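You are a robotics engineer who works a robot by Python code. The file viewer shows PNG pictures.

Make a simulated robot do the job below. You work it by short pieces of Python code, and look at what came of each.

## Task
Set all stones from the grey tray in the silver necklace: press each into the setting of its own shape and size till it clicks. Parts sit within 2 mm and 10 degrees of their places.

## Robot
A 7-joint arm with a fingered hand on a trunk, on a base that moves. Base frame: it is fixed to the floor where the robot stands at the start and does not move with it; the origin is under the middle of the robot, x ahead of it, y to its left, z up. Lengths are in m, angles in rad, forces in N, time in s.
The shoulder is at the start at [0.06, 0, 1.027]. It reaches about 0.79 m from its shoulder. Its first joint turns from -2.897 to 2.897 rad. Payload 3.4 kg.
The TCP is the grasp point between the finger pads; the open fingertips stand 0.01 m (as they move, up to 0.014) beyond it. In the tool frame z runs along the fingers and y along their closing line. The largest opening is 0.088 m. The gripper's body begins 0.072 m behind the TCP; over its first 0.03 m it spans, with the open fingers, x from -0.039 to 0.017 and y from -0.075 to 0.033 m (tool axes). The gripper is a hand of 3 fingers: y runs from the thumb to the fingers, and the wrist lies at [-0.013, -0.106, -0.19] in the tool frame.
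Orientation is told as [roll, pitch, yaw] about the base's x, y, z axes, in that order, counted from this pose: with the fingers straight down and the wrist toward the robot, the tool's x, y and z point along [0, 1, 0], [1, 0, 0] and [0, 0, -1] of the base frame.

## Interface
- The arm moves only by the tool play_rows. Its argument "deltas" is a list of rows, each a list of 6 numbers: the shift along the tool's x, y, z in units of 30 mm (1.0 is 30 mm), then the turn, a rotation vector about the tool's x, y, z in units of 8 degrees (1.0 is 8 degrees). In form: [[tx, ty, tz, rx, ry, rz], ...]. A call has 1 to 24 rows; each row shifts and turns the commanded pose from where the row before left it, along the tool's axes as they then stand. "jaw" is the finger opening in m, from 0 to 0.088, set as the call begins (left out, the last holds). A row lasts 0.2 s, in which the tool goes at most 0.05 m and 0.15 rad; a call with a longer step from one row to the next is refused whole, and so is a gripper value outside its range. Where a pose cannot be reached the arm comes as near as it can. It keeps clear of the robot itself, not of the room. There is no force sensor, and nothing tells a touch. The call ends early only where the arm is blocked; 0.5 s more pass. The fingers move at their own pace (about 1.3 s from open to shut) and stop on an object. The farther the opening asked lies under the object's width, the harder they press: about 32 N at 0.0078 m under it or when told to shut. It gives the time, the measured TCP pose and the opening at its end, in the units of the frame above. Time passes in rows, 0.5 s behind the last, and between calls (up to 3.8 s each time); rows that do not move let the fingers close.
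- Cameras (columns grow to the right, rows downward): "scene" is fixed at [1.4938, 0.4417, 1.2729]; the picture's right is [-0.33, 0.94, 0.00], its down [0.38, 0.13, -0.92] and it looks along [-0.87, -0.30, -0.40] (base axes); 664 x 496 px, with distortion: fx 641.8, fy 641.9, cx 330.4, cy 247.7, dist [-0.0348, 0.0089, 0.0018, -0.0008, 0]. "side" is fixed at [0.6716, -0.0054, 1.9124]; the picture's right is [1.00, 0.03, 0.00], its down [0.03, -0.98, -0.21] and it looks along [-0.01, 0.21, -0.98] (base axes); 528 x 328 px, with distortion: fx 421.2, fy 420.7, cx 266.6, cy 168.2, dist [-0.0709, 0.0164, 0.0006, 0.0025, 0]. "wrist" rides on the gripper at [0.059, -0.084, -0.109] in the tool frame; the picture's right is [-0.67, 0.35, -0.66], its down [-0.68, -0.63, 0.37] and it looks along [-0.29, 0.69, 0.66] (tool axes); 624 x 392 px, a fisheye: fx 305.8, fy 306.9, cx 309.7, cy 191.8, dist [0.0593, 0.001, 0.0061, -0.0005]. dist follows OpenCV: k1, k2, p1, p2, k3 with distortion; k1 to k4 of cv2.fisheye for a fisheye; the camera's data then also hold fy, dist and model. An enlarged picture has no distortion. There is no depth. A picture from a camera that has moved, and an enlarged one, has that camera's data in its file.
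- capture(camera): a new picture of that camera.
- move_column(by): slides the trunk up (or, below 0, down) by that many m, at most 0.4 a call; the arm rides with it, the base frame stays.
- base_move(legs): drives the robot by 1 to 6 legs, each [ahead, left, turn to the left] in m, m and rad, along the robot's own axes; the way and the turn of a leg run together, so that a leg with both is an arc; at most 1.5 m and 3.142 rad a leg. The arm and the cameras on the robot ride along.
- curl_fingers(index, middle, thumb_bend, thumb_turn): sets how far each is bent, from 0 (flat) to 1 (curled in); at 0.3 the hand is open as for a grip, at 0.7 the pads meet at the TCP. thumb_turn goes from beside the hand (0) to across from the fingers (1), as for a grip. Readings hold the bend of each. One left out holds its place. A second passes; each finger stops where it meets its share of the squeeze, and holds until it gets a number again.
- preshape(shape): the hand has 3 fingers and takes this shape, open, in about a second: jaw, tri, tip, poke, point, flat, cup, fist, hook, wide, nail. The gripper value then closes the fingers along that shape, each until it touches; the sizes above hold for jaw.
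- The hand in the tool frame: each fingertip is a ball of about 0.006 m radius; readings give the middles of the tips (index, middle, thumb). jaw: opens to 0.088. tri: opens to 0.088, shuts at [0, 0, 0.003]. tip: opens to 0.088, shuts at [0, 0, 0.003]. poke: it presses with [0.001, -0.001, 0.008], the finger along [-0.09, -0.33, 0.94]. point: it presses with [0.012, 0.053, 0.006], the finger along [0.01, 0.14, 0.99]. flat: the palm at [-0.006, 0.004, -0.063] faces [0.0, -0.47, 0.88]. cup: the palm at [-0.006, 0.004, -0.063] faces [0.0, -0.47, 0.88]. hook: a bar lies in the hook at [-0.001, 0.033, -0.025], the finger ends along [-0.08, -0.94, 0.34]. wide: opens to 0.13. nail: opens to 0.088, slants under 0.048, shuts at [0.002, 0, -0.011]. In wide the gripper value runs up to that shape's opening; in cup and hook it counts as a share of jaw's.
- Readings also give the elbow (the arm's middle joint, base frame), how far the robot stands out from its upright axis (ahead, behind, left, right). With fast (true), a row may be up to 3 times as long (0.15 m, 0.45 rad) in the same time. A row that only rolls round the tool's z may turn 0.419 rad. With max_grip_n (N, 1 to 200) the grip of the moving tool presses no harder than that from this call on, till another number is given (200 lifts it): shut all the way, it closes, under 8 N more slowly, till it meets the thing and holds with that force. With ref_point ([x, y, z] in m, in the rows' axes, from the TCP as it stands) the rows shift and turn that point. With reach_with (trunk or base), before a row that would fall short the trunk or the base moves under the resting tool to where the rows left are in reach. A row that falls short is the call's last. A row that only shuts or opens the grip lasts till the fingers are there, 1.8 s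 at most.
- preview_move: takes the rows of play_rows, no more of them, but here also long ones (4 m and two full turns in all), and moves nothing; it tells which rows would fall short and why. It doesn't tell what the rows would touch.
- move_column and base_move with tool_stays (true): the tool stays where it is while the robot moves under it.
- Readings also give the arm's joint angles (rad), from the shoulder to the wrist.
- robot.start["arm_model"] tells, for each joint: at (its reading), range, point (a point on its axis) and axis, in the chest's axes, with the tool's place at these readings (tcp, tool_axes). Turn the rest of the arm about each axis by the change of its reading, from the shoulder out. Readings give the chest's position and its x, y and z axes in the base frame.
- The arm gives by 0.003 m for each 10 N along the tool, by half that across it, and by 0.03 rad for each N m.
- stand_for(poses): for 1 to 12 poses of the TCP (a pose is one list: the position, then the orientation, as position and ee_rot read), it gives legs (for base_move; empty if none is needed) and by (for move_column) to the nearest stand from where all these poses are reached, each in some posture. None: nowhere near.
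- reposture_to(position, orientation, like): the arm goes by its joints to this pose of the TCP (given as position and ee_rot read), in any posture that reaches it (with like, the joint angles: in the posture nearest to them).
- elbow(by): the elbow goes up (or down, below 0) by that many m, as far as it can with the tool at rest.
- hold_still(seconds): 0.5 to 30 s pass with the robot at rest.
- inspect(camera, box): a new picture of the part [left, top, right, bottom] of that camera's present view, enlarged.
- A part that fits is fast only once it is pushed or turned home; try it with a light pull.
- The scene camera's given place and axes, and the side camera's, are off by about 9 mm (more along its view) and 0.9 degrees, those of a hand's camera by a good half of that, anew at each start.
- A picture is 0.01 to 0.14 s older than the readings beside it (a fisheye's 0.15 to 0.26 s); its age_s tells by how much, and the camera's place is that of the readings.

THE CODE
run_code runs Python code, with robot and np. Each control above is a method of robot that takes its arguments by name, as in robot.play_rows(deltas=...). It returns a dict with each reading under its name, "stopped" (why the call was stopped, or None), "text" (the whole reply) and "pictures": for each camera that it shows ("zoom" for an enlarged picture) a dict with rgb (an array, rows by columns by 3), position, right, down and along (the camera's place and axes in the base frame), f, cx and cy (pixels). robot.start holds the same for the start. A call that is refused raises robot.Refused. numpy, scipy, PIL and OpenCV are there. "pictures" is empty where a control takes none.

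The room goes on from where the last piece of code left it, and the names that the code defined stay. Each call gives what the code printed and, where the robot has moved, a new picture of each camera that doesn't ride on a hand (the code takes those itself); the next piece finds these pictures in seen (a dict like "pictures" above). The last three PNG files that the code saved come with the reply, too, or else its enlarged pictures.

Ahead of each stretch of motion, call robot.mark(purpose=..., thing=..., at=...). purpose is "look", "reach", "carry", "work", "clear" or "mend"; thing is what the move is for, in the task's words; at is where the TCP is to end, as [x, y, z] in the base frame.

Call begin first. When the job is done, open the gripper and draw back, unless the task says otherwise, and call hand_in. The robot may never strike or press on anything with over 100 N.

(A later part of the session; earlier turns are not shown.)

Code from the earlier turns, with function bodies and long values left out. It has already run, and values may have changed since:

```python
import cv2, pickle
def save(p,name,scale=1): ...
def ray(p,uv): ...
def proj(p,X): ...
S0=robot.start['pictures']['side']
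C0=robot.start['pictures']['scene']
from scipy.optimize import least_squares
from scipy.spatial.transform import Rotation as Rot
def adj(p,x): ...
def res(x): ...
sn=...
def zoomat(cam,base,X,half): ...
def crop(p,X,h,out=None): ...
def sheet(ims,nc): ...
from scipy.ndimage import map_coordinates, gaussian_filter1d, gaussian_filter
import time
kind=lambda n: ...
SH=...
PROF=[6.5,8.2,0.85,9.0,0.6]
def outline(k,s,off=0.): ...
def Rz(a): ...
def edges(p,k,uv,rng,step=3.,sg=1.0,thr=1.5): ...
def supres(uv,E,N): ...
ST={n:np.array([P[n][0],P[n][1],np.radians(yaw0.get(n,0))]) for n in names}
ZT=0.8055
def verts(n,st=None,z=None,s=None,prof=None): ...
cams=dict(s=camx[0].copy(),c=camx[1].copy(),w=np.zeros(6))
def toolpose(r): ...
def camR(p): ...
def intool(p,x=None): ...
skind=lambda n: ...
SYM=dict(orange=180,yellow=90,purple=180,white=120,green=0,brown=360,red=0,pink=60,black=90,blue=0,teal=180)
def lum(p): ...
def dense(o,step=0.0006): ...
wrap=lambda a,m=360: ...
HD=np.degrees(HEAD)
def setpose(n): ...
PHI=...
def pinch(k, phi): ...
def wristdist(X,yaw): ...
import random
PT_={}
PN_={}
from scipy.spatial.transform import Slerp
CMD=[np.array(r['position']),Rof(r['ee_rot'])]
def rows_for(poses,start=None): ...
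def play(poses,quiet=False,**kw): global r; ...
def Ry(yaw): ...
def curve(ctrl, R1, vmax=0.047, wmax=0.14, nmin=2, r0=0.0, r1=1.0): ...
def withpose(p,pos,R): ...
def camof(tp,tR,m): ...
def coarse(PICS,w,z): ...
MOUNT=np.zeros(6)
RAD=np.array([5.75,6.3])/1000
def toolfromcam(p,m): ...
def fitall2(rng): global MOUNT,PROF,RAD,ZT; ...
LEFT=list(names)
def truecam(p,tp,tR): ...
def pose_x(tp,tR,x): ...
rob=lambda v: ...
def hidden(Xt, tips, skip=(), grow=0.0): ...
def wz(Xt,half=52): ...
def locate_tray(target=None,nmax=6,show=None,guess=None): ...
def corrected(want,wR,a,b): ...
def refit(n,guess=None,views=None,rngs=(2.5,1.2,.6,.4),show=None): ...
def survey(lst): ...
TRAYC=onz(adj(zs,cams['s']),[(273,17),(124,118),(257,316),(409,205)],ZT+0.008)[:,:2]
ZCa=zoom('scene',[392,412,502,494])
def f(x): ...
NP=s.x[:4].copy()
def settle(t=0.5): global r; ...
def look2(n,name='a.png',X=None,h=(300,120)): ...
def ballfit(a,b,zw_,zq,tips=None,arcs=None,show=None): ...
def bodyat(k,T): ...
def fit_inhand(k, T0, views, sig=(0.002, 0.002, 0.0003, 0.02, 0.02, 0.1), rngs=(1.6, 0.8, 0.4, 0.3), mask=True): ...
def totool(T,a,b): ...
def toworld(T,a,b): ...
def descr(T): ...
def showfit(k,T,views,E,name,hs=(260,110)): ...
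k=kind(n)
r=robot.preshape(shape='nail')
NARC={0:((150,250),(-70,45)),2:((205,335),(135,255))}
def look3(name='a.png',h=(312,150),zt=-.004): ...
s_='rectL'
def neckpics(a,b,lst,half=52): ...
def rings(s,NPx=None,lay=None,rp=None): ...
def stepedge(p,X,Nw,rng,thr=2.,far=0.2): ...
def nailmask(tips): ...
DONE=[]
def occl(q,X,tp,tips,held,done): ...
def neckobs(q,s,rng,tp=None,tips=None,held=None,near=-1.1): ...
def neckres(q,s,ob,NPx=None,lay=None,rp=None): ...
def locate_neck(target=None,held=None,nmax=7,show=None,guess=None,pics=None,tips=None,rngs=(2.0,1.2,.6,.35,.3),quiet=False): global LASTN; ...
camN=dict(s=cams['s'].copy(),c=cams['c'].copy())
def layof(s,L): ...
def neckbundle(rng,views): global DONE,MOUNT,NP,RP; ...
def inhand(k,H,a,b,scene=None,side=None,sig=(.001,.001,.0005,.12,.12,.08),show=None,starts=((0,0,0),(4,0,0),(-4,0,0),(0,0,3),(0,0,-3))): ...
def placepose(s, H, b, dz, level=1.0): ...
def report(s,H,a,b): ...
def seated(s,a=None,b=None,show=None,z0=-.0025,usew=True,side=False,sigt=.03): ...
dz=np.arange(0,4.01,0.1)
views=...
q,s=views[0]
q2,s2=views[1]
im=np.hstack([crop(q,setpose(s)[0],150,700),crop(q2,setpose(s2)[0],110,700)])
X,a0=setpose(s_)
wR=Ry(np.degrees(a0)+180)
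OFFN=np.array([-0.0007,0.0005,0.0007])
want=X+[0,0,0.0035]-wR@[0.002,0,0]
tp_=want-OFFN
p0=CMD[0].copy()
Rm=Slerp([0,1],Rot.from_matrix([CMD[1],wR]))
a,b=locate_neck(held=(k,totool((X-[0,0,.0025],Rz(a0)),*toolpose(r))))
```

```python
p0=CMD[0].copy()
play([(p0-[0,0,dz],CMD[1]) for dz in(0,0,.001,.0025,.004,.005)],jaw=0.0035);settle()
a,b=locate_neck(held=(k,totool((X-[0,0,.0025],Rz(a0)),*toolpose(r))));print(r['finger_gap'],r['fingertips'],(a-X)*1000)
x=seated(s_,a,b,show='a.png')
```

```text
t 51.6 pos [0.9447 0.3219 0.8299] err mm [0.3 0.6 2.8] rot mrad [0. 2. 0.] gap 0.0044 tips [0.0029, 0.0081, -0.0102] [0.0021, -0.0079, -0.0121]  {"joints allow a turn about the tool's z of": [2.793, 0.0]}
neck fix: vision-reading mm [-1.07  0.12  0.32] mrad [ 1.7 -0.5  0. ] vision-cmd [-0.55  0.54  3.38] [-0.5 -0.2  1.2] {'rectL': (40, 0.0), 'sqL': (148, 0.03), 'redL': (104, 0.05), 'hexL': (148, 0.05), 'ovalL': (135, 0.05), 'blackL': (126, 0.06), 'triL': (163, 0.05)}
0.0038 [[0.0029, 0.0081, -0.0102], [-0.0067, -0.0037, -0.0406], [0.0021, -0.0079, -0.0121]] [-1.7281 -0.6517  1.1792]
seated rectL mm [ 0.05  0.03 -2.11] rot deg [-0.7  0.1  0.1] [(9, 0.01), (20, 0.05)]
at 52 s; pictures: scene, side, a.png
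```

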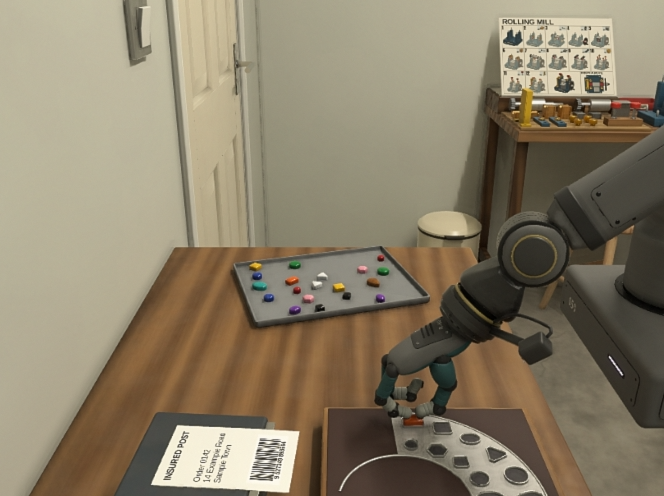

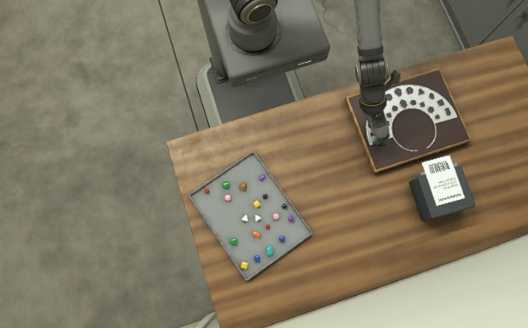

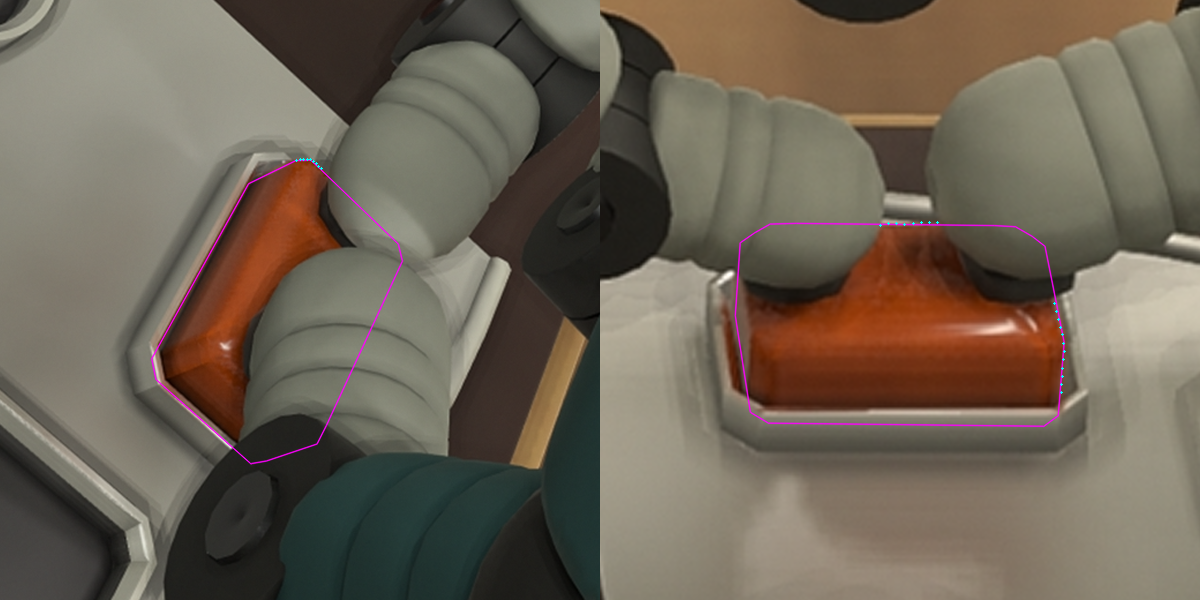

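```python
p0=CMD[0].copy()
play([(p0-[0,0,dz],CMD[1]) for dz in(.0015,.003,.004)]);settle()
a,b=locate_neck(held=(k,totool((X-[0,0,.0025],Rz(a0)),*toolpose(r))));print(r['finger_gap'],r['fingertips'],(a-X)*1000)
x=seated(s_,a,b,show='a.png')
```

```text
t 53.1 pos [0.9449 0.3218 0.8297] err mm [0.5 0.5 6.6] rot mrad [-4. -4.  1.] gap 0.0049 tips [0.0029, 0.0081, -0.0102] [0.0021, -0.0079, -0.0121]  {"joints allow a turn about the tool's z of": [2.793, 0.0]}
neck fix: vision-reading mm [-1.03  0.23  0.3 ] mrad [0.  0.5 0.4] vision-cmd [-0.6   0.65  6.86] [-4.  -3.1  1.6] {'sqL': (144, 0.03), 'redL': (104, 0.05), 'hexL': (148, 0.05), 'ovalL': (135, 0.03), 'blackL': (126, 0.07), 'triL': (162, 0.06), 'blueL': (138, 0.05)}
0.005 [[0.0029, 0.0081, -0.0102], [-0.0067, -0.0037, -0.0406], [0.0021, -0.0079, -0.0121]] [-1.7806 -0.5406  0.6615]
seated rectL mm [ 0.01 -0.01 -2.08] rot deg [-0.1 -0.1 -0. ] [(8, 0.01), (13, 0.05)]
at 54 s; pictures: scene, side, a.png
```

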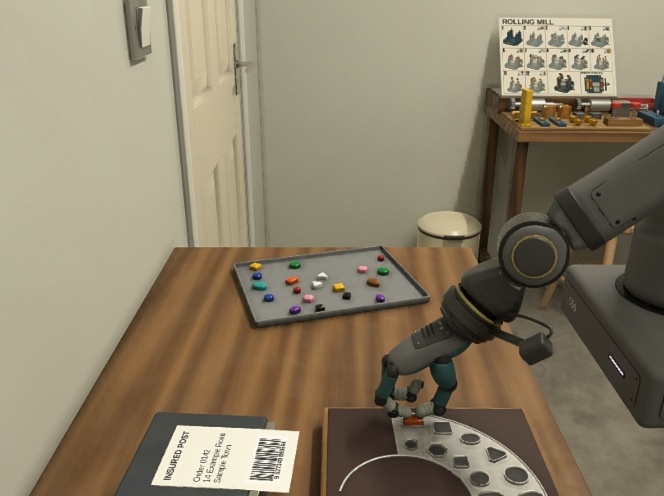

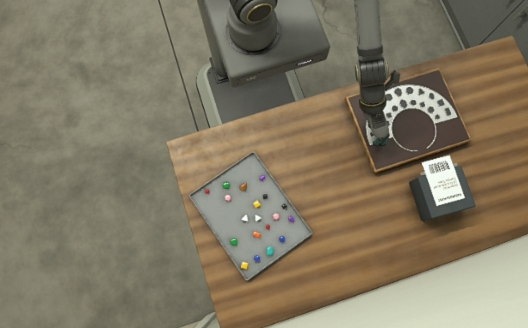

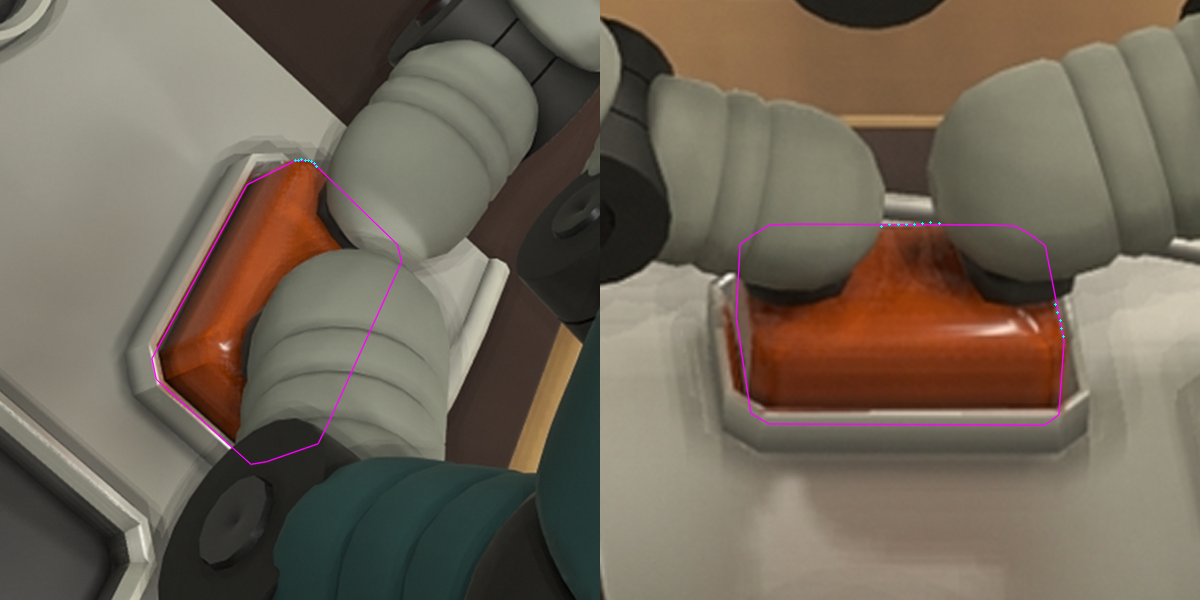

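```python
robot.mark(purpose='work',thing='light pull on the orange rectangular stone',at=[float(v) for v in X+[0,0,-.001]])
p0=np.r_[CMD[0][:2],X[2]-0.0005]
play([(p0+[0,0,dz],CMD[1]) for dz in(-.002,.002,.003,.003,.002,-.001,-.003)],jaw=0.0215)
play([(CMD[0],CMD[1])],jaw=0.0,max_grip_n=2);settle()
a,b=locate_neck(held=(k,totool((X-[0,0,.0021],Rz(a0)),*toolpose(r))));print(r['finger_gap'],r['fingertips'],(a-X)*1000)
x=seated(s_,a,b,show='a.png')
p0=CMD[0].copy()
play([(p0+[0,0,dz],CMD[1]) for dz in(.001,.002,.003)]);settle()
a,b=locate_neck(held=(k,totool((X-[0,0,.0021],Rz(a0)),*toolpose(r))));print(r['finger_gap'],r['fingertips'],(a-X)*1000)
x=seated(s_,a,b,show='b.png')
```

```text
t 55.6 pos [0.9454 0.3225 0.8257] err mm [ 1.   1.2 -0.1] rot mrad [1. 1. 0.] gap 0.0235 tips [0.0022, 0.0174, -0.0105] [0.0021, -0.0173, -0.0109]  {"joints allow a turn about the tool's z of": [2.793, 0.0]}
t 56.8 pos [0.9441 0.3221 0.8263] err mm [-0.3  0.8  0.5] rot mrad [1. 1. 0.] gap 0.0164 tips [0.0021, 0.0144, -0.0103] [0.0007, -0.0167, -0.0121]  {"joints allow a turn about the tool's z of": [2.793, 0.0]}
neck fix: vision-reading mm [-0.12 -0.36  0.48] mrad [1.4 0.5 1.5] vision-cmd [-0.4   0.46  0.94] [2.  1.8 1.6] {'rectL': (36, 0.03), 'sqL': (107, 0.04), 'redL': (104, 0.04), 'hexL': (149, 0.05), 'ovalL': (135, 0.03), 'blackL': (126, 0.07), 'triL': (163, 0.04)}
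0.0164 [[0.0021, 0.0144, -0.0103], [-0.0071, -0.0029, -0.0431], [0.0007, -0.0167, -0.0121]] [-1.5756 -0.7308 -2.5577]
seated rectL mm [-0.04  0.01 -2.11] rot deg [ 0.5 -0.3 -0.1] [(81, 0.04), (44, 0.0)]
t 66.0 pos [0.944  0.3217 0.8287] err mm [-0.4  0.4 -0.1] rot mrad [1. 1. 0.] gap 0.0133 tips [0.0026, 0.0103, -0.0116] [0.0017, -0.0149, -0.0117]  {"joints allow a turn about the tool's z of": [2.793, 0.0]}
neck fix: vision-reading mm [-0.31  0.63  1.02] mrad [ 1.4 -0.1  1.4] vision-cmd [-0.59  0.65  1.28] [2.  1.2 1.6] {'rectL': (37, 0.02), 'sqL': (139, 0.03), 'redL': (104, 0.05), 'hexL': (148, 0.05), 'ovalL': (135, 0.04), 'blackL': (126, 0.07), 'triL': (162, 0.05)}
0.0082 [[0.0038, 0.0086, -0.011], [-0.0063, -0.0034, -0.0422], [0.002, -0.0099, -0.0125]] [-1.7634 -0.5414  0.7816]
seated rectL mm [ 0.07  0.07 -2.05] rot deg [-0.2  0.1 -0.1] [(14, 0.04), (19, 0.05)]
at 73 s; pictures: scene, side, a.png, b.png
```

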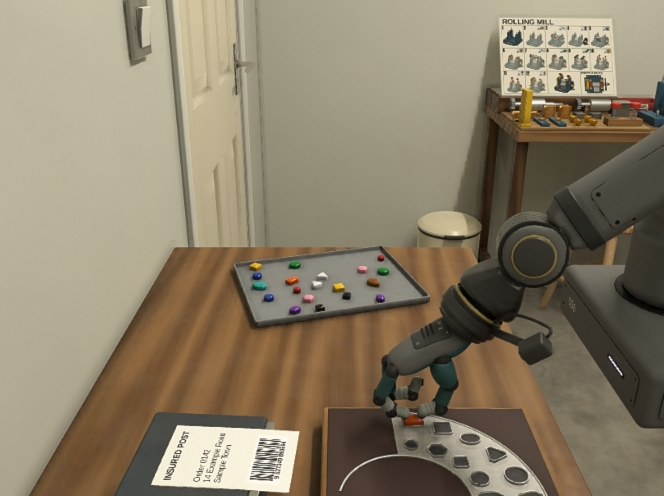

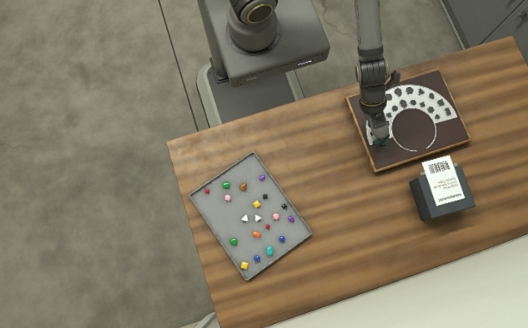

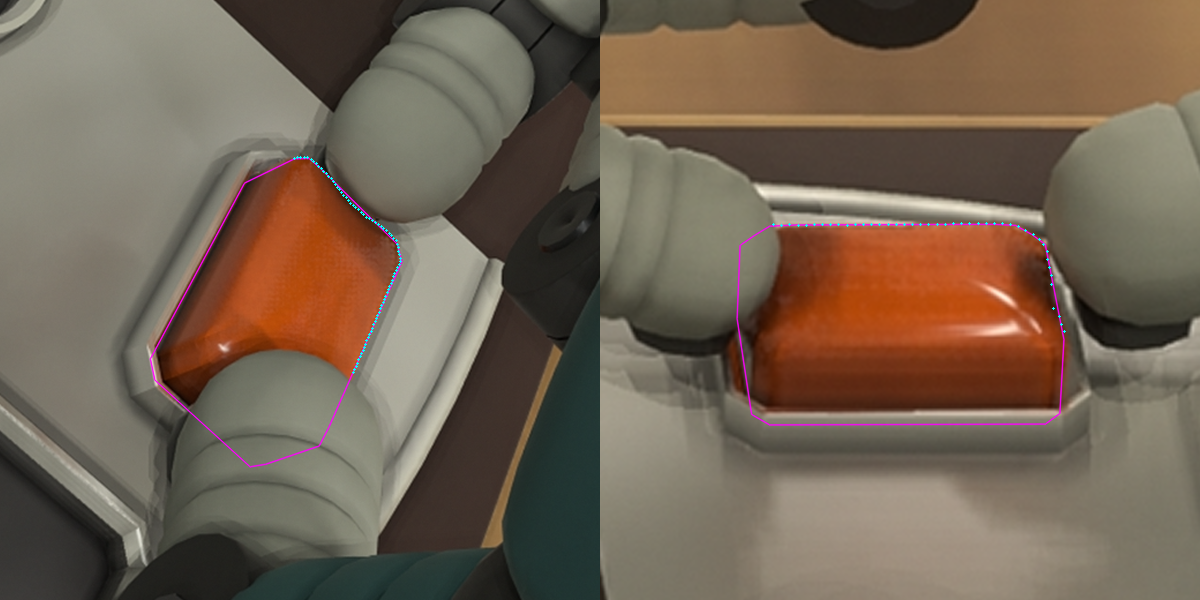

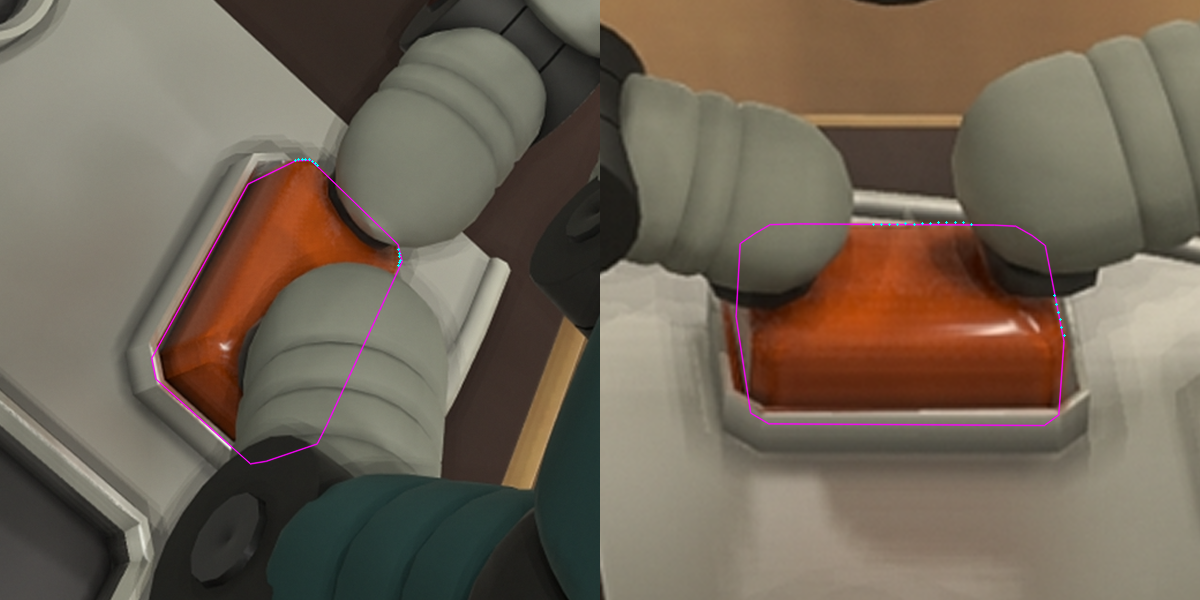

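```python
DONE.append('rectL')
for k_,v in survey(LEFT).items():
    if np.abs(v[0][:2]).max()>0.35 or abs(v[0][2])>2: print(k_,v)
S1=adj(S0,cams['s']);C1=adj(C0,cams['c'])
cz=[(zoomat('side',S1,np.r_[c,0.812],(44,27)),zoomat('scene',C1,np.r_[c,0.812],(55,41))) for c in TRAYC]
ims=[]
for (p1,p2),c in zip(cz,TRAYC):
    for p,cm,h in((p1,cams['s'],50),(p2,cams['c'],80)):
        q=adj(p,cm);X_=np.r_[c,ZT+.008];im=crop(q,X_,h,320).copy()
        for zz,col in((.006,(0,255,255)),(.009,(255,0,255))):
            uv=(proj(q,np.c_[TRAYC,np.full(4,ZT+zz)])-proj(q,X_)[0]+h)*160/h;cv2.polylines(im,[np.round(uv).astype(np.int32)],True,col,1,cv2.LINE_AA)
        ims.append(im)
save(sheet(ims,4),'a.png')
```

```text
white1 (array([-0.7, -0.1, -0. ]), [0.2])
white2 (array([-0.4, -0.2,  0. ]), [0.19])
at 93 s; pictures: a.png
```

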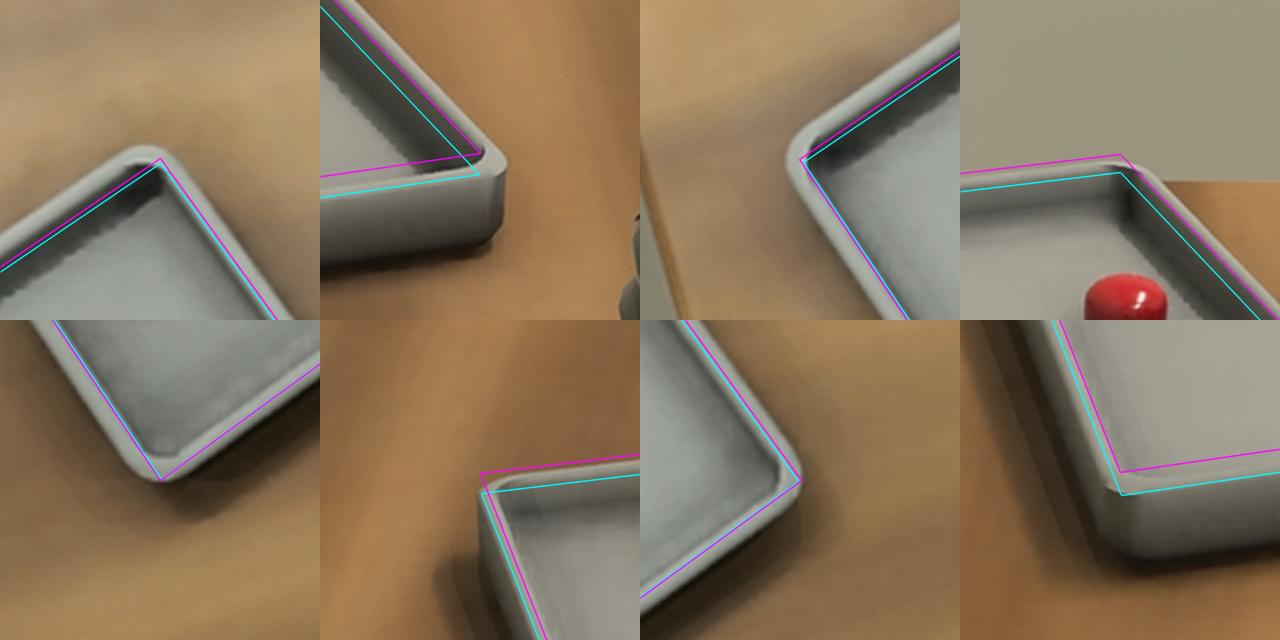

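```python
from scipy.spatial import cKDTree
def surf(k):
    o=outline(k,SH[k]);q,_=dense(o,.0008);p=PROF
    prof=[(2,1),(4,1),(p[0],1),((p[0]+p[1])/2,(1+p[2])/2),(p[1],p[2]),((p[1]+p[3])/2,(p[2]+p[4])/2),(p[3],p[4]),(7.9,.55),(8,.35),(8,.12)]
    return np.vstack([np.c_[q*s,np.full(len(q),z/1000)] for z,s in prof])
SURF={k_:surf(k_) for k_ in SH}
def rimpts():
    out=[];c0=TRAYC.mean(0)
    for i,off in enumerate((.0005,0,-.0017,-.0012)):
        A,B=TRAYC[i],TRAYC[(i+1)%4];d=(B-A)/np.linalg.norm(B-A);nn=np.array([d[1],-d[0]]);nn*=np.sign(nn@(A-c0))
        t=np.linspace(0,1,330)[:,None]
        for o,z in((0,.002),(0,.004),(0,.0063),(.0006,.0072),(.0015,.0075),(.0026,.007)): out.append(np.c_[A+(B-A)*t+nn*(off+o),np.full(330,z)])
    return np.vstack(out)
RIMT=cKDTree(rimpts())
def fingers(g):
    # (x along tool x, y along the pinch, height over the stone's base, radius), mm
    S=[];yi,yt=g/2+5.9,-(g/2+6.1)
    for t in np.linspace(0,1,6): S+=[(0,yi+13.8*t,8.7+5.6*t,5.7),(0,yt-18.2*t,9.4+5.3*t,6.4)]
    for x in(-3,3): S+=[(x,yi+13.8,14.3,5.5),(x*1.2,yt-18.2,14.7,6.6)]
    for x in(-2.4,0,2.4):
        for dy in(-2.3,0,2.3): S+=[(x,yi+dy,3.8,1.3),(x,yt+dy,3.6,1.3)]
    S+=[(0,yi+19,22,6)]
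    return np.array(S)/1000
def fingerpts(k,phi,C,a0,extra):
    c,wd=pinch(k,phi);F=fingers(wd*1000+extra);a=a0+np.radians(phi);d=np.array([np.cos(a),np.sin(a)]);e=np.array([-d[1],d[0]]);C=C[:2]+Rz(a0)[:2,:2]@c
    return np.c_[C+F[:,:1]*e+F[:,1:2]*d,F[:,2]],F[:,3]
def clr(tree,FP): return float(((tree.query(FP[0])[0]-FP[1]).min())*1000)
def tables():
    global PT_,PN_
    TT={n:cKDTree(SURF[kind(n)]@Rz(ST[n][2]).T+np.r_[ST[n][:2],0]) for n in LEFT}
    TN={s:cKDTree(SURF[skind(s)]@Rz(setpose(s)[1]).T+np.r_[setpose(s)[0][:2],0]) for s in sn}
    PT_={};PN_={}
    for n in LEFT:
        k=kind(n)
        for phi in PHI[k]:
            y1=wrap(np.degrees(ST[n][2])+phi-HD);d1=wristdist(np.r_[ST[n][:2],0.803],y1+HD)
            if not(-105<y1<90) or d1>0.562: continue
            FP=fingerpts(k,phi,ST[n],ST[n][2],2.5);c0=clr(RIMT,FP);PT_[n,phi]=(y1,d1,c0,{o:c for o in LEFT if o!=n for c in [clr(TT[o],FP)] if c<min(c0,4)})
    for s in sn:
        k=skind(s);X,a0=setpose(s)
        for phi in PHI[k]:
            y2=wrap(np.degrees(a0)+phi-HD);d2=wristdist(X,y2+HD)
            if not(-100<y2<105) or d2>0.56: continue
            FP=fingerpts(k,phi,X,a0,-3.5);PN_[s,phi]=(y2,d2,99,{o:c for o in sn if o!=s for c in [clr(TN[o],FP)] if c<4})
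PHI['yellow']=list(range(0,360,45))
PEN=lambda k,phi:(dict(orange=0.3,purple=4,teal=4).get(k,0) if phi%180==0 else 0)+(4 if k=='yellow' and phi%90 else 0)
def bestopt(n,s,left,done):
    k=kind(n);best=(199,)
    for phi in PHI[k]:
        if (n,phi) not in PT_: continue
        y1,d1,c1,cl=PT_[n,phi];c1=min([c1]+[c for o,c in cl.items() if o in left])
        a=abs(y1+15)/40+max(0,2.5-c1)+5*max(0,.8-c1)+max(0,d1-.52)*60+PEN(k,phi)
        if a>best[0]: continue
        for ph2 in ([(phi+j)%360 for j in range(0,360,SYM[k])] if SYM[k] else PHI[k]):
            if (s,ph2) not in PN_: continue
            y2,d2,c2,cl=PN_[s,ph2];c2=min([c2]+[c for o,c in cl.items() if o in done])
            cost=a+(abs(y2-30)+0.5*abs(y2-y1-30))/40+max(0,2.5-c2)+5*max(0,.8-c2)+max(0,d2-.52)*60
            if cost<best[0]: best=(cost,phi,ph2,y1,y2,d1,d2,c1,c2)
    return best
def evalplan(pl):
    left=set(LEFT);done=set(DONE);out=[]
    for n,s in pl:
        left.discard(n);out.append(bestopt(n,s,left,done));done.add(s)
    return sum(o[0] for o in out),out
def search(pl,T=30,fix=0):
    cur=evalplan(pl)[0];t=time.time();N=len(pl);best=(cur,pl)
    while time.time()-t<T:
        q=list(pl)
        if random.random()<.8: q.insert(random.randrange(fix,N),q.pop(random.randrange(fix,N)))
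        else:
            i=random.randrange(N);j=[j for j in range(N) if j!=i and kind(q[j][0])==kind(q[i][0])]
            if not j: continue
            j=j[0]
            if random.random()<.5 or min(i,j)<fix: q[i],q[j]=(q[i][0],q[j][1]),(q[j][0],q[i][1])
            else: q[i],q[j]=(q[j][0],q[i][1]),(q[i][0],q[j][1])
        c=evalplan(q)[0]
        if c<cur+0.8*(1-(time.time()-t)/(T*.85))*-np.log(random.random()) or c<=cur: pl,cur=q,c
        if cur<best[0]: best=(cur,pl)
    return best[1]
def showplan(pl):
    c,o=evalplan(pl);print(round(c,1),'cost phi phi2 y1 y2 d1 d2 c1 c2')
    for (n,s),v in zip(pl,o): print(n,s,np.round(v,2))
tables()
free=[s for s in sn if s not in DONE];pl=[]
for n in LEFT:
    s=[x for x in free if skind(x)==kind(n)][0];free.remove(s);pl.append((n,s))
pl=search(pl,35);showplan(pl)
for n in('yellow2','teal','purple2','brown'):
    for phi in PHI[kind(n)]:
        if (n,phi) in PT_: v=PT_[n,phi];print(n,phi,np.round(v[:3],2),{o:round(c,1) for o,c in v[3].items()})
```

```text
49.8 cost phi phi2 y1 y2 d1 d2 c1 c2
pink2 hexR [  1.12 300.   300.    19.74  30.03   0.43   0.43  40.76  99.  ]
yellow1 sqR [  2.18 270.   270.    18.19   0.03   0.4    0.48  63.09  99.  ]
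purple1 ovalR [  2.94 270.   270.    25.    90.03   0.34   0.45   9.6   99.  ]
blue2 blueR [  0.38 270.   300.   -20.17  30.03   0.5    0.37   2.9   99.  ]
yellow2 sqL [  7.89 315.   315.    14.12  45.03   0.55   0.31   1.65  99.  ]
blue1 blueL [  0.31 285.   300.    -5.17  30.03   0.46   0.33   2.57  99.  ]
teal teal [  6.54 180.   180.   -25.07   0.03   0.49   0.38   1.03  99.  ]
black2 blackR [  2.35 270.   270.    22.77   0.03   0.41   0.43   2.77  99.  ]
white2 triR [  2.01 300.   180.    13.53   0.03   0.43   0.42   3.29  99.  ]
orange2 rectR [  3.67 270.   270.   -47.96  90.03   0.45   0.51   3.53  99.  ]
red2 redL [  0.31 285.   300.    -5.16  30.03   0.43   0.35  44.84   3.05]
brown drop [  6.29 270.   270.    37.76 -89.97   0.39   0.51  22.67  99.  ]
green1 greenR [  0.95 255.   300.   -35.17  30.03   0.32   0.36   3.02  99.  ]
pink1 hexL [  0.94 240.   300.   -34.97  30.03   0.35   0.33  32.63  99.  ]
black1 blackL [  0.99 270.   270.   -13.5    0.03   0.35   0.35  18.25  99.  ]
green2 greenL [  0.31 285.   300.    -5.16  30.03   0.48   0.31   9.32   3.55]
white1 triL [  1.26 180.   180.   -33.52   0.03   0.4    0.32  56.44  99.  ]
red1 redR [  2.8  225.   255.   -65.17 -14.97   0.36   0.5    4.65   2.33]
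purple2 ovalL [  6.61   0.   180.    29.62   0.03   0.45   0.31   8.99  99.  ]
yellow2 270 [-30.88   0.52  -1.8 ] {}
yellow2 315 [14.12  0.55  1.65] {}
teal 180 [-25.07   0.49   1.03] {}
purple2 0 [29.62  0.45  8.99] {'black2': 1.9}
purple2 270 [-60.38   0.45  -1.79] {}
brown 270 [37.76  0.39 22.67] {}
at 93 s; pictures: none, as the robot has not moved
```

```python
q=[('pink2','hexL')]+[(n,('hexR' if n=='pink1' else s)) for n,s in pl if n!='pink2']
pl2=search(q,30,fix=1);showplan(pl2)
```

```text
49.8 cost phi phi2 y1 y2 d1 d2 c1 c2
pink2 hexR [  1.12 300.   300.    19.74  30.03   0.43   0.43  40.76  99.  ]
yellow1 sqR [  2.18 270.   270.    18.19   0.03   0.4    0.48  63.09  99.  ]
purple1 ovalR [  2.94 270.   270.    25.    90.03   0.34   0.45   9.6   99.  ]
blue2 blueR [  0.38 270.   300.   -20.17  30.03   0.5    0.37   2.9   99.  ]
yellow2 sqL [  7.89 315.   315.    14.12  45.03   0.55   0.31   1.65  99.  ]
blue1 blueL [  0.31 285.   300.    -5.17  30.03   0.46   0.33   2.57  99.  ]
teal teal [  6.54 180.   180.   -25.07   0.03   0.49   0.38   1.03  99.  ]
black2 blackR [  2.35 270.   270.    22.77   0.03   0.41   0.43   2.77  99.  ]
white2 triR [  2.01 300.   180.    13.53   0.03   0.43   0.42   3.29  99.  ]
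orange2 rectR [  3.67 270.   270.   -47.96  90.03   0.45   0.51   3.53  99.  ]
red2 redL [  0.31 285.   300.    -5.16  30.03   0.43   0.35  44.84   3.05]
brown drop [  6.29 270.   270.    37.76 -89.97   0.39   0.51  22.67  99.  ]
green1 greenR [  0.95 255.   300.   -35.17  30.03   0.32   0.36   3.02  99.  ]
pink1 hexL [  0.94 240.   300.   -34.97  30.03   0.35   0.33  32.63  99.  ]
black1 blackL [  0.99 270.   270.   -13.5    0.03   0.35   0.35  18.25  99.  ]
green2 greenL [  0.31 285.   300.    -5.16  30.03   0.48   0.31   9.32   3.55]
white1 triL [  1.26 180.   180.   -33.52   0.03   0.4    0.32  56.44  99.  ]
red1 redR [  2.8  225.   255.   -65.17 -14.97   0.36   0.5    4.65   2.33]
purple2 ovalL [  6.61   0.   180.    29.62   0.03   0.45   0.31   8.99  99.  ]
at 93 s; pictures: none, as the robot has not moved
```

```python
def search(pl,T=30,fix=0):
    cur=evalplan(pl)[0];t=time.time();N=len(pl);best=(cur,pl)
    if N-fix<2: return pl
    while time.time()-t<T:
        q=list(pl)
        if random.random()<.8: q.insert(random.randrange(fix,N),q.pop(random.randrange(fix,N)))
        else:
            i=random.randrange(fix,N);j=[j for j in range(fix,N) if j!=i and kind(q[j][0])==kind(q[i][0])]
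            if not j: continue
            j=j[0]
            if random.random()<.5: q[i],q[j]=(q[i][0],q[j][1]),(q[j][0],q[i][1])
            else: q[i],q[j]=(q[j][0],q[i][1]),(q[i][0],q[j][1])
        c=evalplan(q)[0]
        if c<cur+0.8*(1-(time.time()-t)/(T*.85))*-np.log(random.random()) or c<=cur: pl,cur=q,c
        if cur<best[0]: best=(cur,pl)
    return best[1]
def withfirst(pl,n,s):
    s0=dict(pl)[n];return [(n,s)]+[(a,(s0 if b==s else b)) for a,b in pl if a!=n]
cands={}
for f_ in(('pink2','hexL'),('black1','blackL'),('white1','triL'),('yellow1','sqL')):
    cands[f_]=search(withfirst(pl,*f_),8,1);c,o=evalplan(cands[f_]);print(f_,round(c,1),np.round(o[0],2),round(min(min(v[7],v[8]) for v in o),2))
```

```text
('pink2', 'hexL') 49.8 [  1.12 300.   300.    19.74  30.03   0.43   0.33  40.76  99.  ] 1.03
('black1', 'blackL') 49.8 [  0.99 270.   270.   -13.5    0.03   0.35   0.35  18.25  99.  ] 1.03
('white1', 'triL') 50.4 [  1.26 180.   180.   -33.52   0.03   0.4    0.32  56.44  99.  ] 1.03
('yellow1', 'sqL') 50.5 [  2.85 270.     0.    18.19  90.03   0.4    0.38  63.09  99.  ] 1.03
at 93 s; pictures: none, as the robot has not moved
```

```python
pl=cands[('pink2','hexL')]
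OFFT=np.array([0.0009,0.0010,0.0004]);GZ=-0.0022;GX=0.0011;GY=0.0001
def cam_in_tool(q,a,b): return withpose(q,b.T@(q['position']-a),b.T@camR(q))
PIV=np.array([0,0,.0045])
def fit_tool(k,H0,views,sig,starts,rngs=(1.5,.9,.55,.35,.3),unsigned=False):
    sig=np.array(sig,float);tips=np.array(r['fingertips'])
    if not SYM[k]: sig[5]=1e-4
    def T(x):
        R=Rot.from_rotvec(x[3:]).as_matrix()@H0[1];return H0[0]+x[:3]+H0[1]@PIV-R@PIV,R
    best=None
    for st in starts:
        x=np.r_[0,0,0,0,np.radians(st),0]
        for rng in rngs:
            E=[]
            for j,q in enumerate(views):
                Vv=bodyat(k,T(x));ppm=q['f']/((Vv.mean(0)-q['position'])@q['along'])/1000
                e,nn=edges(q,k,proj(q,Vv),max(2,rng*ppm),step=3,sg=1.3,thr=1.)
                if len(e):
                    d=ray(q,e);ok=np.ones(len(e),bool)
                    if j==0: ok&=~hidden(q['position']+d*np.linalg.norm(Vv.mean(0)-q['position']),tips,skip=(0,1,2,6),grow=-.0014)
                    for i in((0,) if j==0 else (0,2)):
                        v=tips[i]-q['position'];ok&=np.linalg.norm(v-d*(d@v)[:,None],axis=1)>RAD[i//2]+.0002
                    e,nn=e[ok],nn[ok]
                E.append((e,nn,ppm))
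            f=lambda x:np.concatenate([rob(supres(proj(q,bodyat(k,T(x))),e,nn)/ppm/(rng/3))*.35 for q,(e,nn,ppm) in zip(views,E)]+[x/sig])
            x=least_squares(f,x,x_scale=[1e-3]*3+[.05]*3,max_nfev=15).x
        rs=[supres(proj(q,bodyat(k,T(x))),e,nn)/ppm for q,(e,nn,ppm) in zip(views,E)]
        sc=sum(np.exp(-(v/.1)**2).sum() for v in rs)-((x/sig)**2).sum()
        if best is None or sc>best[0]: best=(sc,x,E,[(len(v),round(float(np.median(np.abs(v))),2) if len(v) else None) for v in rs])
    return T(best[1]),best
def hdesc(H):
    z=H[1][:,2];return 'pivot mm %s base z %.2f roll %.1f pitch %.1f yaw %.1f'%(np.round((H[0]+H[1]@PIV)*1000,2),H[0][2]*1000,*np.degrees(np.arcsin(z[:2])),np.degrees(np.arctan2(H[1][0,0],H[1][1,0])))
def inhand(k,H,a,b,scene=None,side=None,sig=(.0004,.0004,.0008,.04,.4,.08),starts=(0,10,-10,20,-20),show=None):
    vw=[intool(wz(H[0]+[0,0,-.004]),MOUNT)];X=toworld(H,a,b)[0]+[0,0,.004];hs=[260]
    if scene is not None:
        u=proj(adj(C0,scene),X)[0]
        if 15<u[0]<649 and 10<u[1]<486: vw.append(cam_in_tool(adj(zoomat('scene',adj(C0,scene),X,(55,41)),scene),a,b));hs.append(3850*0.02/np.linalg.norm(X-C0['position']))
    if side is not None: vw.append(cam_in_tool(adj(zoomat('side',adj(S0,side),X,(44,27)),side),a,b));hs.append(45)
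    Hn,(sc,x,E,rs)=fit_tool(k,H,vw,sig,starts);print('in hand:',hdesc(Hn),rs,round(sc))
    global IMS;IMS=showfit(k,Hn,[(q,None) for q in vw],E,show,hs)
    return Hn
def grasp_pose(n,phi):
    k=kind(n);c,wd=pinch(k,phi);wR=Ry(np.degrees(ST[n][2])+phi)
    return np.r_[ST[n][:2]+Rz(ST[n][2])[:2,:2]@c,ZT+GZ]-wR@[GX,GY,0],wR,wd
def playlong(ps,**kw):
    if len(ps)<=24: return play(ps,**kw)
    play(ps[:len(ps)//2],**kw);return play(ps[len(ps)//2:])
LABEL=dict(orange='orange rectangular stone',yellow='yellow square stone',purple='purple oval stone',white='white triangular stone',green='green round stone',brown='brown drop stone',red='red round stone',pink='pink hexagonal stone',black='black square stone',blue='blue round stone',teal='turquoise oval stone')
fl=lambda v:[round(float(x),4) for x in v]
def target_fix(n,a,b):
    g=verts(n).mean(0);vw=[truecam(wz((g-a)@b),a,b)]
    Hs=totool((np.r_[ST[n][:2],ZT],Rz(ST[n][2])),a,b)
    Hn,(sc,x,E,rs)=fit_tool(kind(n),Hs,[cam_in_tool(vw[0],a,b)],(.002,.002,.00005,.002,.002,.1),(0,))
    global IMS;IMS=showfit(kind(n),Hn,[(cam_in_tool(vw[0],a,b),None)],E,None,[260])
    T=toworld(Hn,a,b);st=np.r_[T[0][:2],ST[n][2]+np.radians(wrap(np.degrees(np.arctan2(T[1][1,0],T[1][0,0])-ST[n][2])))]
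    print('target',n,'shift mm/deg',np.round((st-ST[n])*[1000,1000,57.3],2),rs,round(sc));return st,sc,Hn
HOV=0.0085
def approach(n,phi,extra=0.0025):
    want,wR,wd=grasp_pose(n,phi);tgt=want+[0,0,HOV]-OFFT
    ps=curve([CMD[0]+[0,0,.05],tgt+[0,0,.075],tgt+[0,0,.03],tgt],wR,r0=.03,r1=.97)
    pv=robot.preview_move(deltas=rows_for(ps[:24]))['text'].split('\n')[0];print(len(ps),'rows;',pv)
    assert 'every row is in reach' in pv
    robot.mark(purpose='reach',thing=LABEL[kind(n)],at=fl(want))
    playlong(ps,jaw=float(wd+extra));settle()
    a,b=locate_tray(n);st,sc,_=target_fix(n,a,b);print('to go',np.round((want-a)*1000,2))
    return a,b,st,sc
n,s_=pl[0];k=kind(n);opt=evalplan(pl)[1][0];phi,phi2=opt[1:3];print(n,s_,opt)
a,b,st,sc=approach(n,phi);save(IMS[0],'b.png');look3();
```

```text
pink2 hexL (np.float64(1.1158139706690633), 300, 300, np.float64(19.743573741164937), np.float64(30.034396430030256), np.float64(0.4279350387143942), np.float64(0.33423163454593974), 40.76488043759611, 99)
12 rows; every row is in reach
t 98.5 pos [0.6893 0.0969 0.8107] err mm [1.1 0.4 0. ] rot mrad [ 1.  5. -3.] gap 0.0183 tips [0.002, 0.0141, -0.0096] [0.0021, -0.0159, -0.0121]  {"joints allow a turn about the tool's z of": [0.698, -1.396]}
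tray fix: vision-reading mm [-1.14 -0.16  0.53] mrad [-0.2  0.4  0.5] vision-cmd [0.22 0.29 0.14] [ 0.9  5.2 -2.3] {'black2': 0.1, 'purple2': 0.06, 'black1': 0.03, 'pink2': 0.07}
target pink2 shift mm/deg [-0.    0.04  0.65] [(150, 0.04)] 112
to go [ 0.68  0.71 -8.24]
at 99 s; pictures: scene, side, b.png, a.png
```

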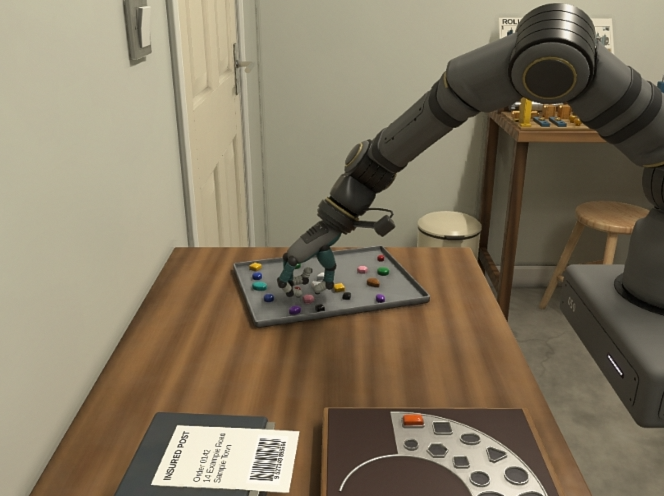

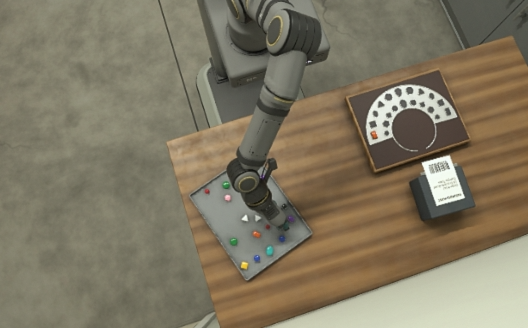

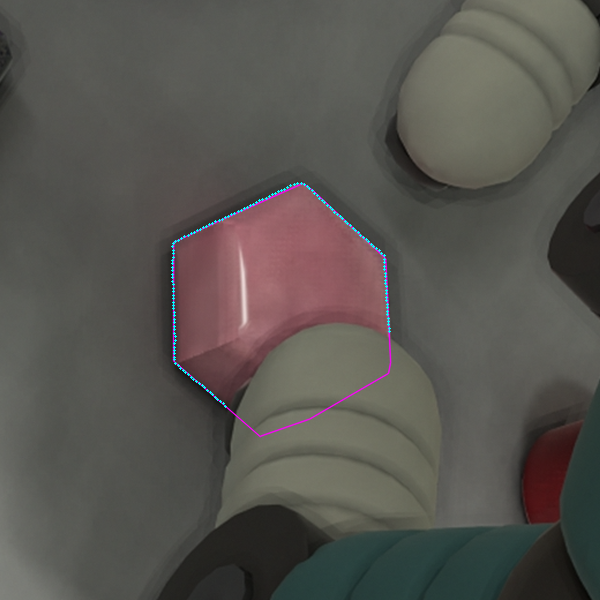

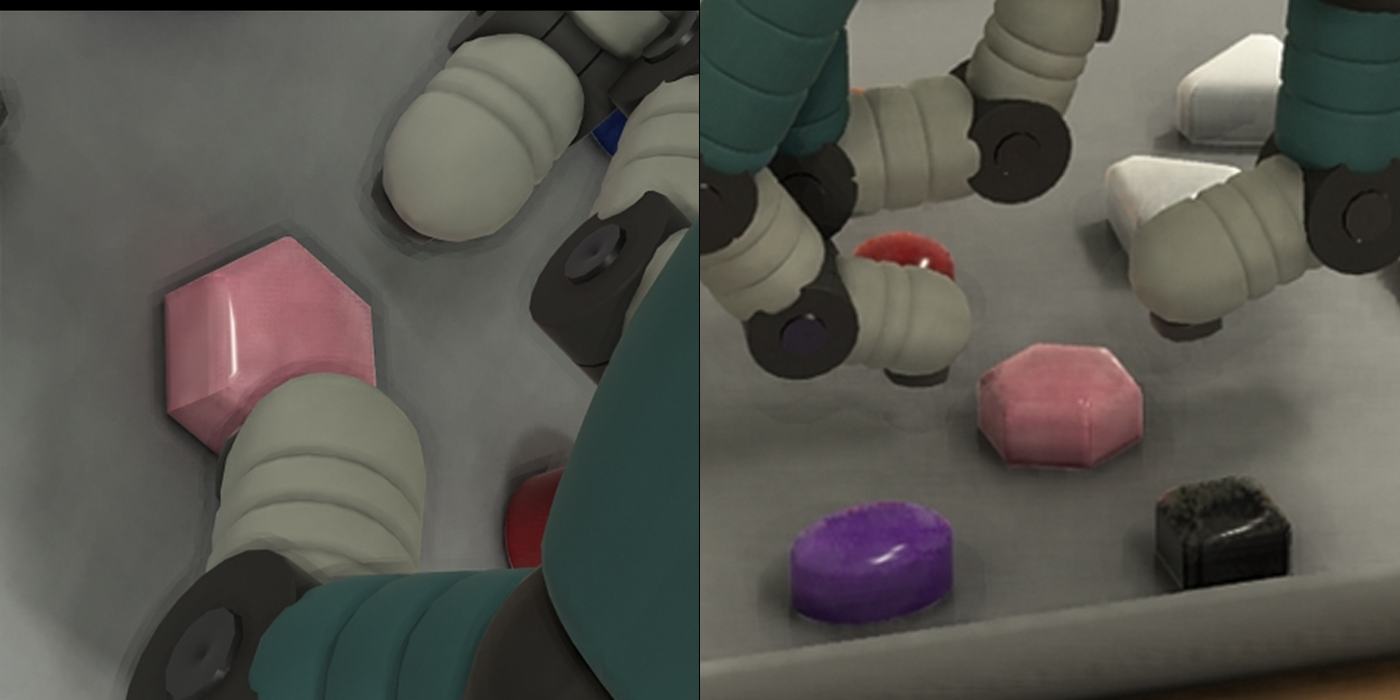

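```python
zw_,zq=look3(None);Cb=ballfit(a,b,zw_,zq,arcs=NARC);print('balls',(Cb-a)@b*1000)
def descend(n,phi,a,b):
    want,wR,wd=grasp_pose(n,phi);tp_,tR_=corrected(want,wR,a,b);dz=CMD[0][2]-tp_[2]
    play([(tp_+[0,0,dz*f],tR_) for f in(.7,.3,.06,0)]);settle()
    a,b=locate_tray(n);print('to go',np.round((want-a)*1000,2),'in tool',np.round(b.T@(want-a)*1000,2));return a,b
def close(n,phi,a,b,force):
    want,wR,wd=grasp_pose(n,phi);d=want-a
    if np.abs(d).max()<0.0003: d*=0
    if np.any(d): play([(CMD[0]+d,CMD[1])]*4,jaw=0.0,max_grip_n=force)
    else: play([(CMD[0],CMD[1])],jaw=0.0,max_grip_n=force)
    settle();print(r['finger_gap'],r['fingertips'])
    a,b=locate_tray(None);print('TCP height',round((a[2]-ZT)*1000,2))
    st,sc,H=target_fix(n,a,b);print(hdesc(H));return a,b,H
ST[n]=st
a,b=descend(n,phi,a,b)
a,b,H0=close(n,phi,a,b,6);save(IMS[0],'b.png');look3(h=(250,110));
```

```text
balls [[  1.5901  15.5808  -9.8803]
 [  1.6143 -14.715  -11.3996]]
t 100.3 pos [0.6901 0.0989 0.8018] err mm [ 1.2  1.6 -0.6] rot mrad [5. 4. 4.] gap 0.0183 tips [0.002, 0.0141, -0.0096] [0.0021, -0.0159, -0.0121]  {"joints allow a turn about the tool's z of": [0.698, -1.396]}
tray fix: vision-reading mm [-0.4  -0.9   0.55] mrad [ 0.1 -0.5 -1. ] vision-cmd [ 0.77  0.81 -0.2 ] [4.3 2.4 1.5] {'black2': 0.12, 'purple2': 0.04, 'black1': 0.03, 'pink2': 0.04}
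to go [-0.55 -0.52  0.34] in tool [-0.76  0.03 -0.35]
t 102.1 pos [0.69   0.0968 0.8031] err mm [1.6 0.  0.3] rot mrad [4. 3. 3.] gap 0.0116 tips [0.0032, 0.0099, -0.0111] [0.0022, -0.0141, -0.0117]  {"joints allow a turn about the tool's z of": [0.698, -1.396]}
0.0116 [[0.0032, 0.0099, -0.0111], [-0.0071, -0.0034, -0.0481], [0.0022, -0.0141, -0.0117]]
tray fix: vision-reading mm [-0.92  1.05  0.01] mrad [ 0.1 -0.6 -0.8] vision-cmd [0.7  1.08 0.32] [4.3 2.2 1.7] {'black2': 0.11, 'purple2': 0.05, 'black1': 0.03}
TCP height -1.68
target pink2 shift mm/deg [-0.99  1.07  0.2 ] [(115, 0.02)] 104
pivot mm [ 0.95 -1.11 -6.17] base z -1.67 roll 0.3 pitch -0.0 yaw 60.0
at 103 s; pictures: scene, side, b.png, a.png
```

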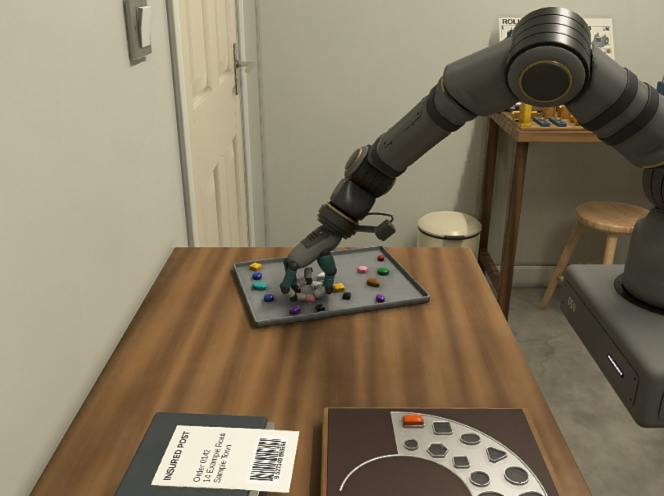

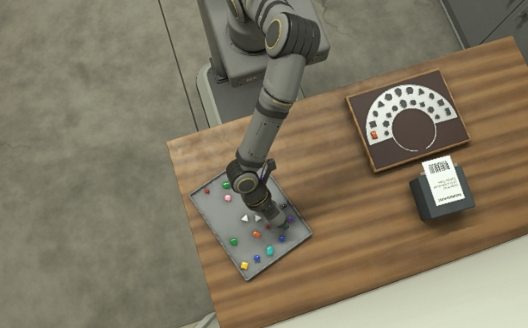

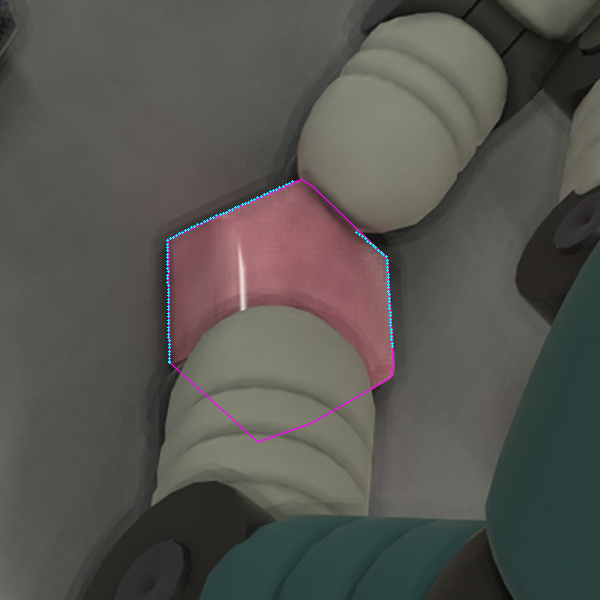

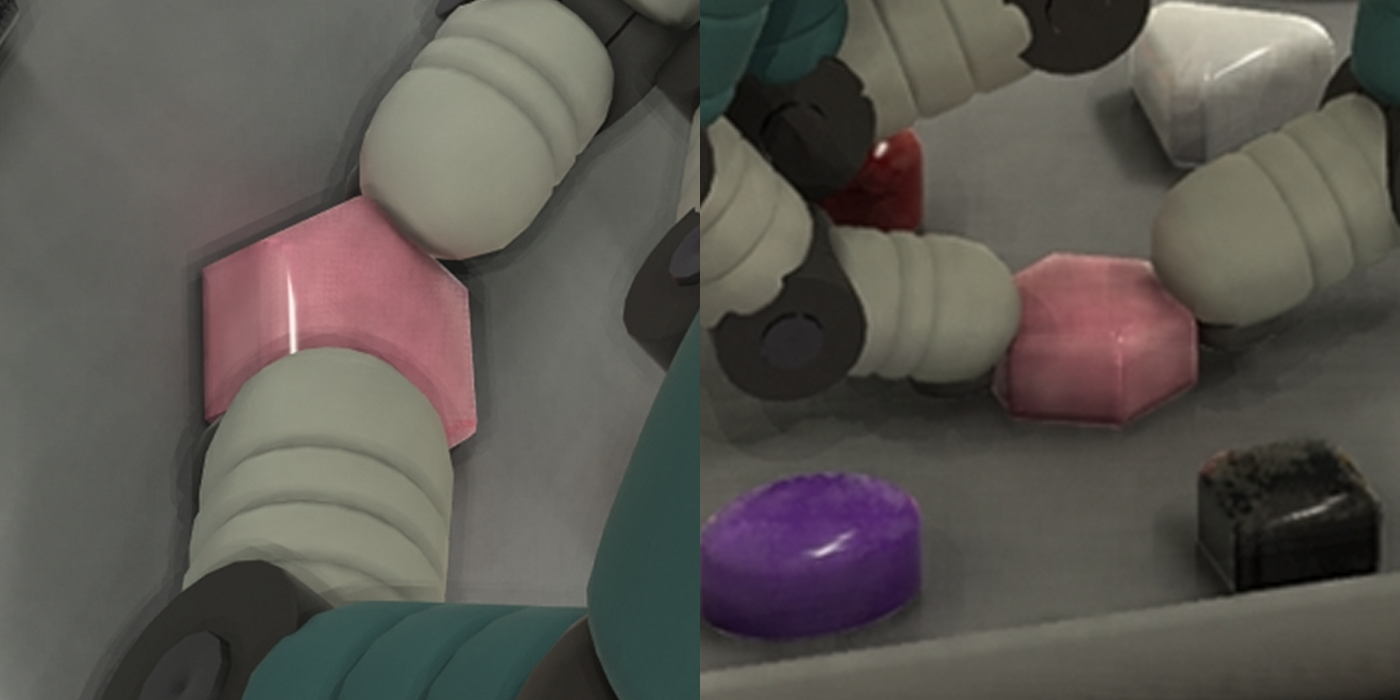

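```python
def lift(n,s,H0):
    robot.mark(purpose='carry',thing=LABEL[kind(n)],at=fl(setpose(s)[0]))
    play([(CMD[0]+[0,0,dz],CMD[1]) for dz in(.004,.011,.015)]);settle();print(r['finger_gap'])
    a,b=locate_tray(None,guess=None) if len(LEFT)>2 else toolpose(r)
    return a,b
LEFT.remove(n)
a,b=lift(n,s_,H0)
Hw=inhand(k,H0,a,b)
H1=inhand(k,H0,a,b,scene=cams['c'],sig=(.001,.001,.001,.1,.4,.08),show='a.png')
```

```text
t 103.7 pos [0.6885 0.0955 0.8179] err mm [ 0.1 -1.3  0.1] rot mrad [ 5. -1.  1.] gap 0.0115 tips [0.0032, 0.0099, -0.0111] [0.0022, -0.0141, -0.0117]  {"joints allow a turn about the tool's z of": [0.698, -1.396]}
0.0115
tray fix: vision-reading mm [-0.25  1.32  0.69] mrad [-0.3 -1.  -1.2] vision-cmd [0.28 0.15 0.6 ] [6.1 2.4 1.3] {'black2': 0.12, 'purple2': 0.06, 'black1': 0.02}
in hand: pivot mm [ 0.99 -1.13 -5.99] base z -1.50 roll 2.7 pitch 0.4 yaw 60.0 [(116, 0.01)] 111
in hand: pivot mm [ 0.88 -0.86 -5.66] base z -1.17 roll 3.3 pitch -0.9 yaw 60.3 [(116, 0.02), (43, 0.07)] 126
at 104 s; pictures: scene, side, a.png
```

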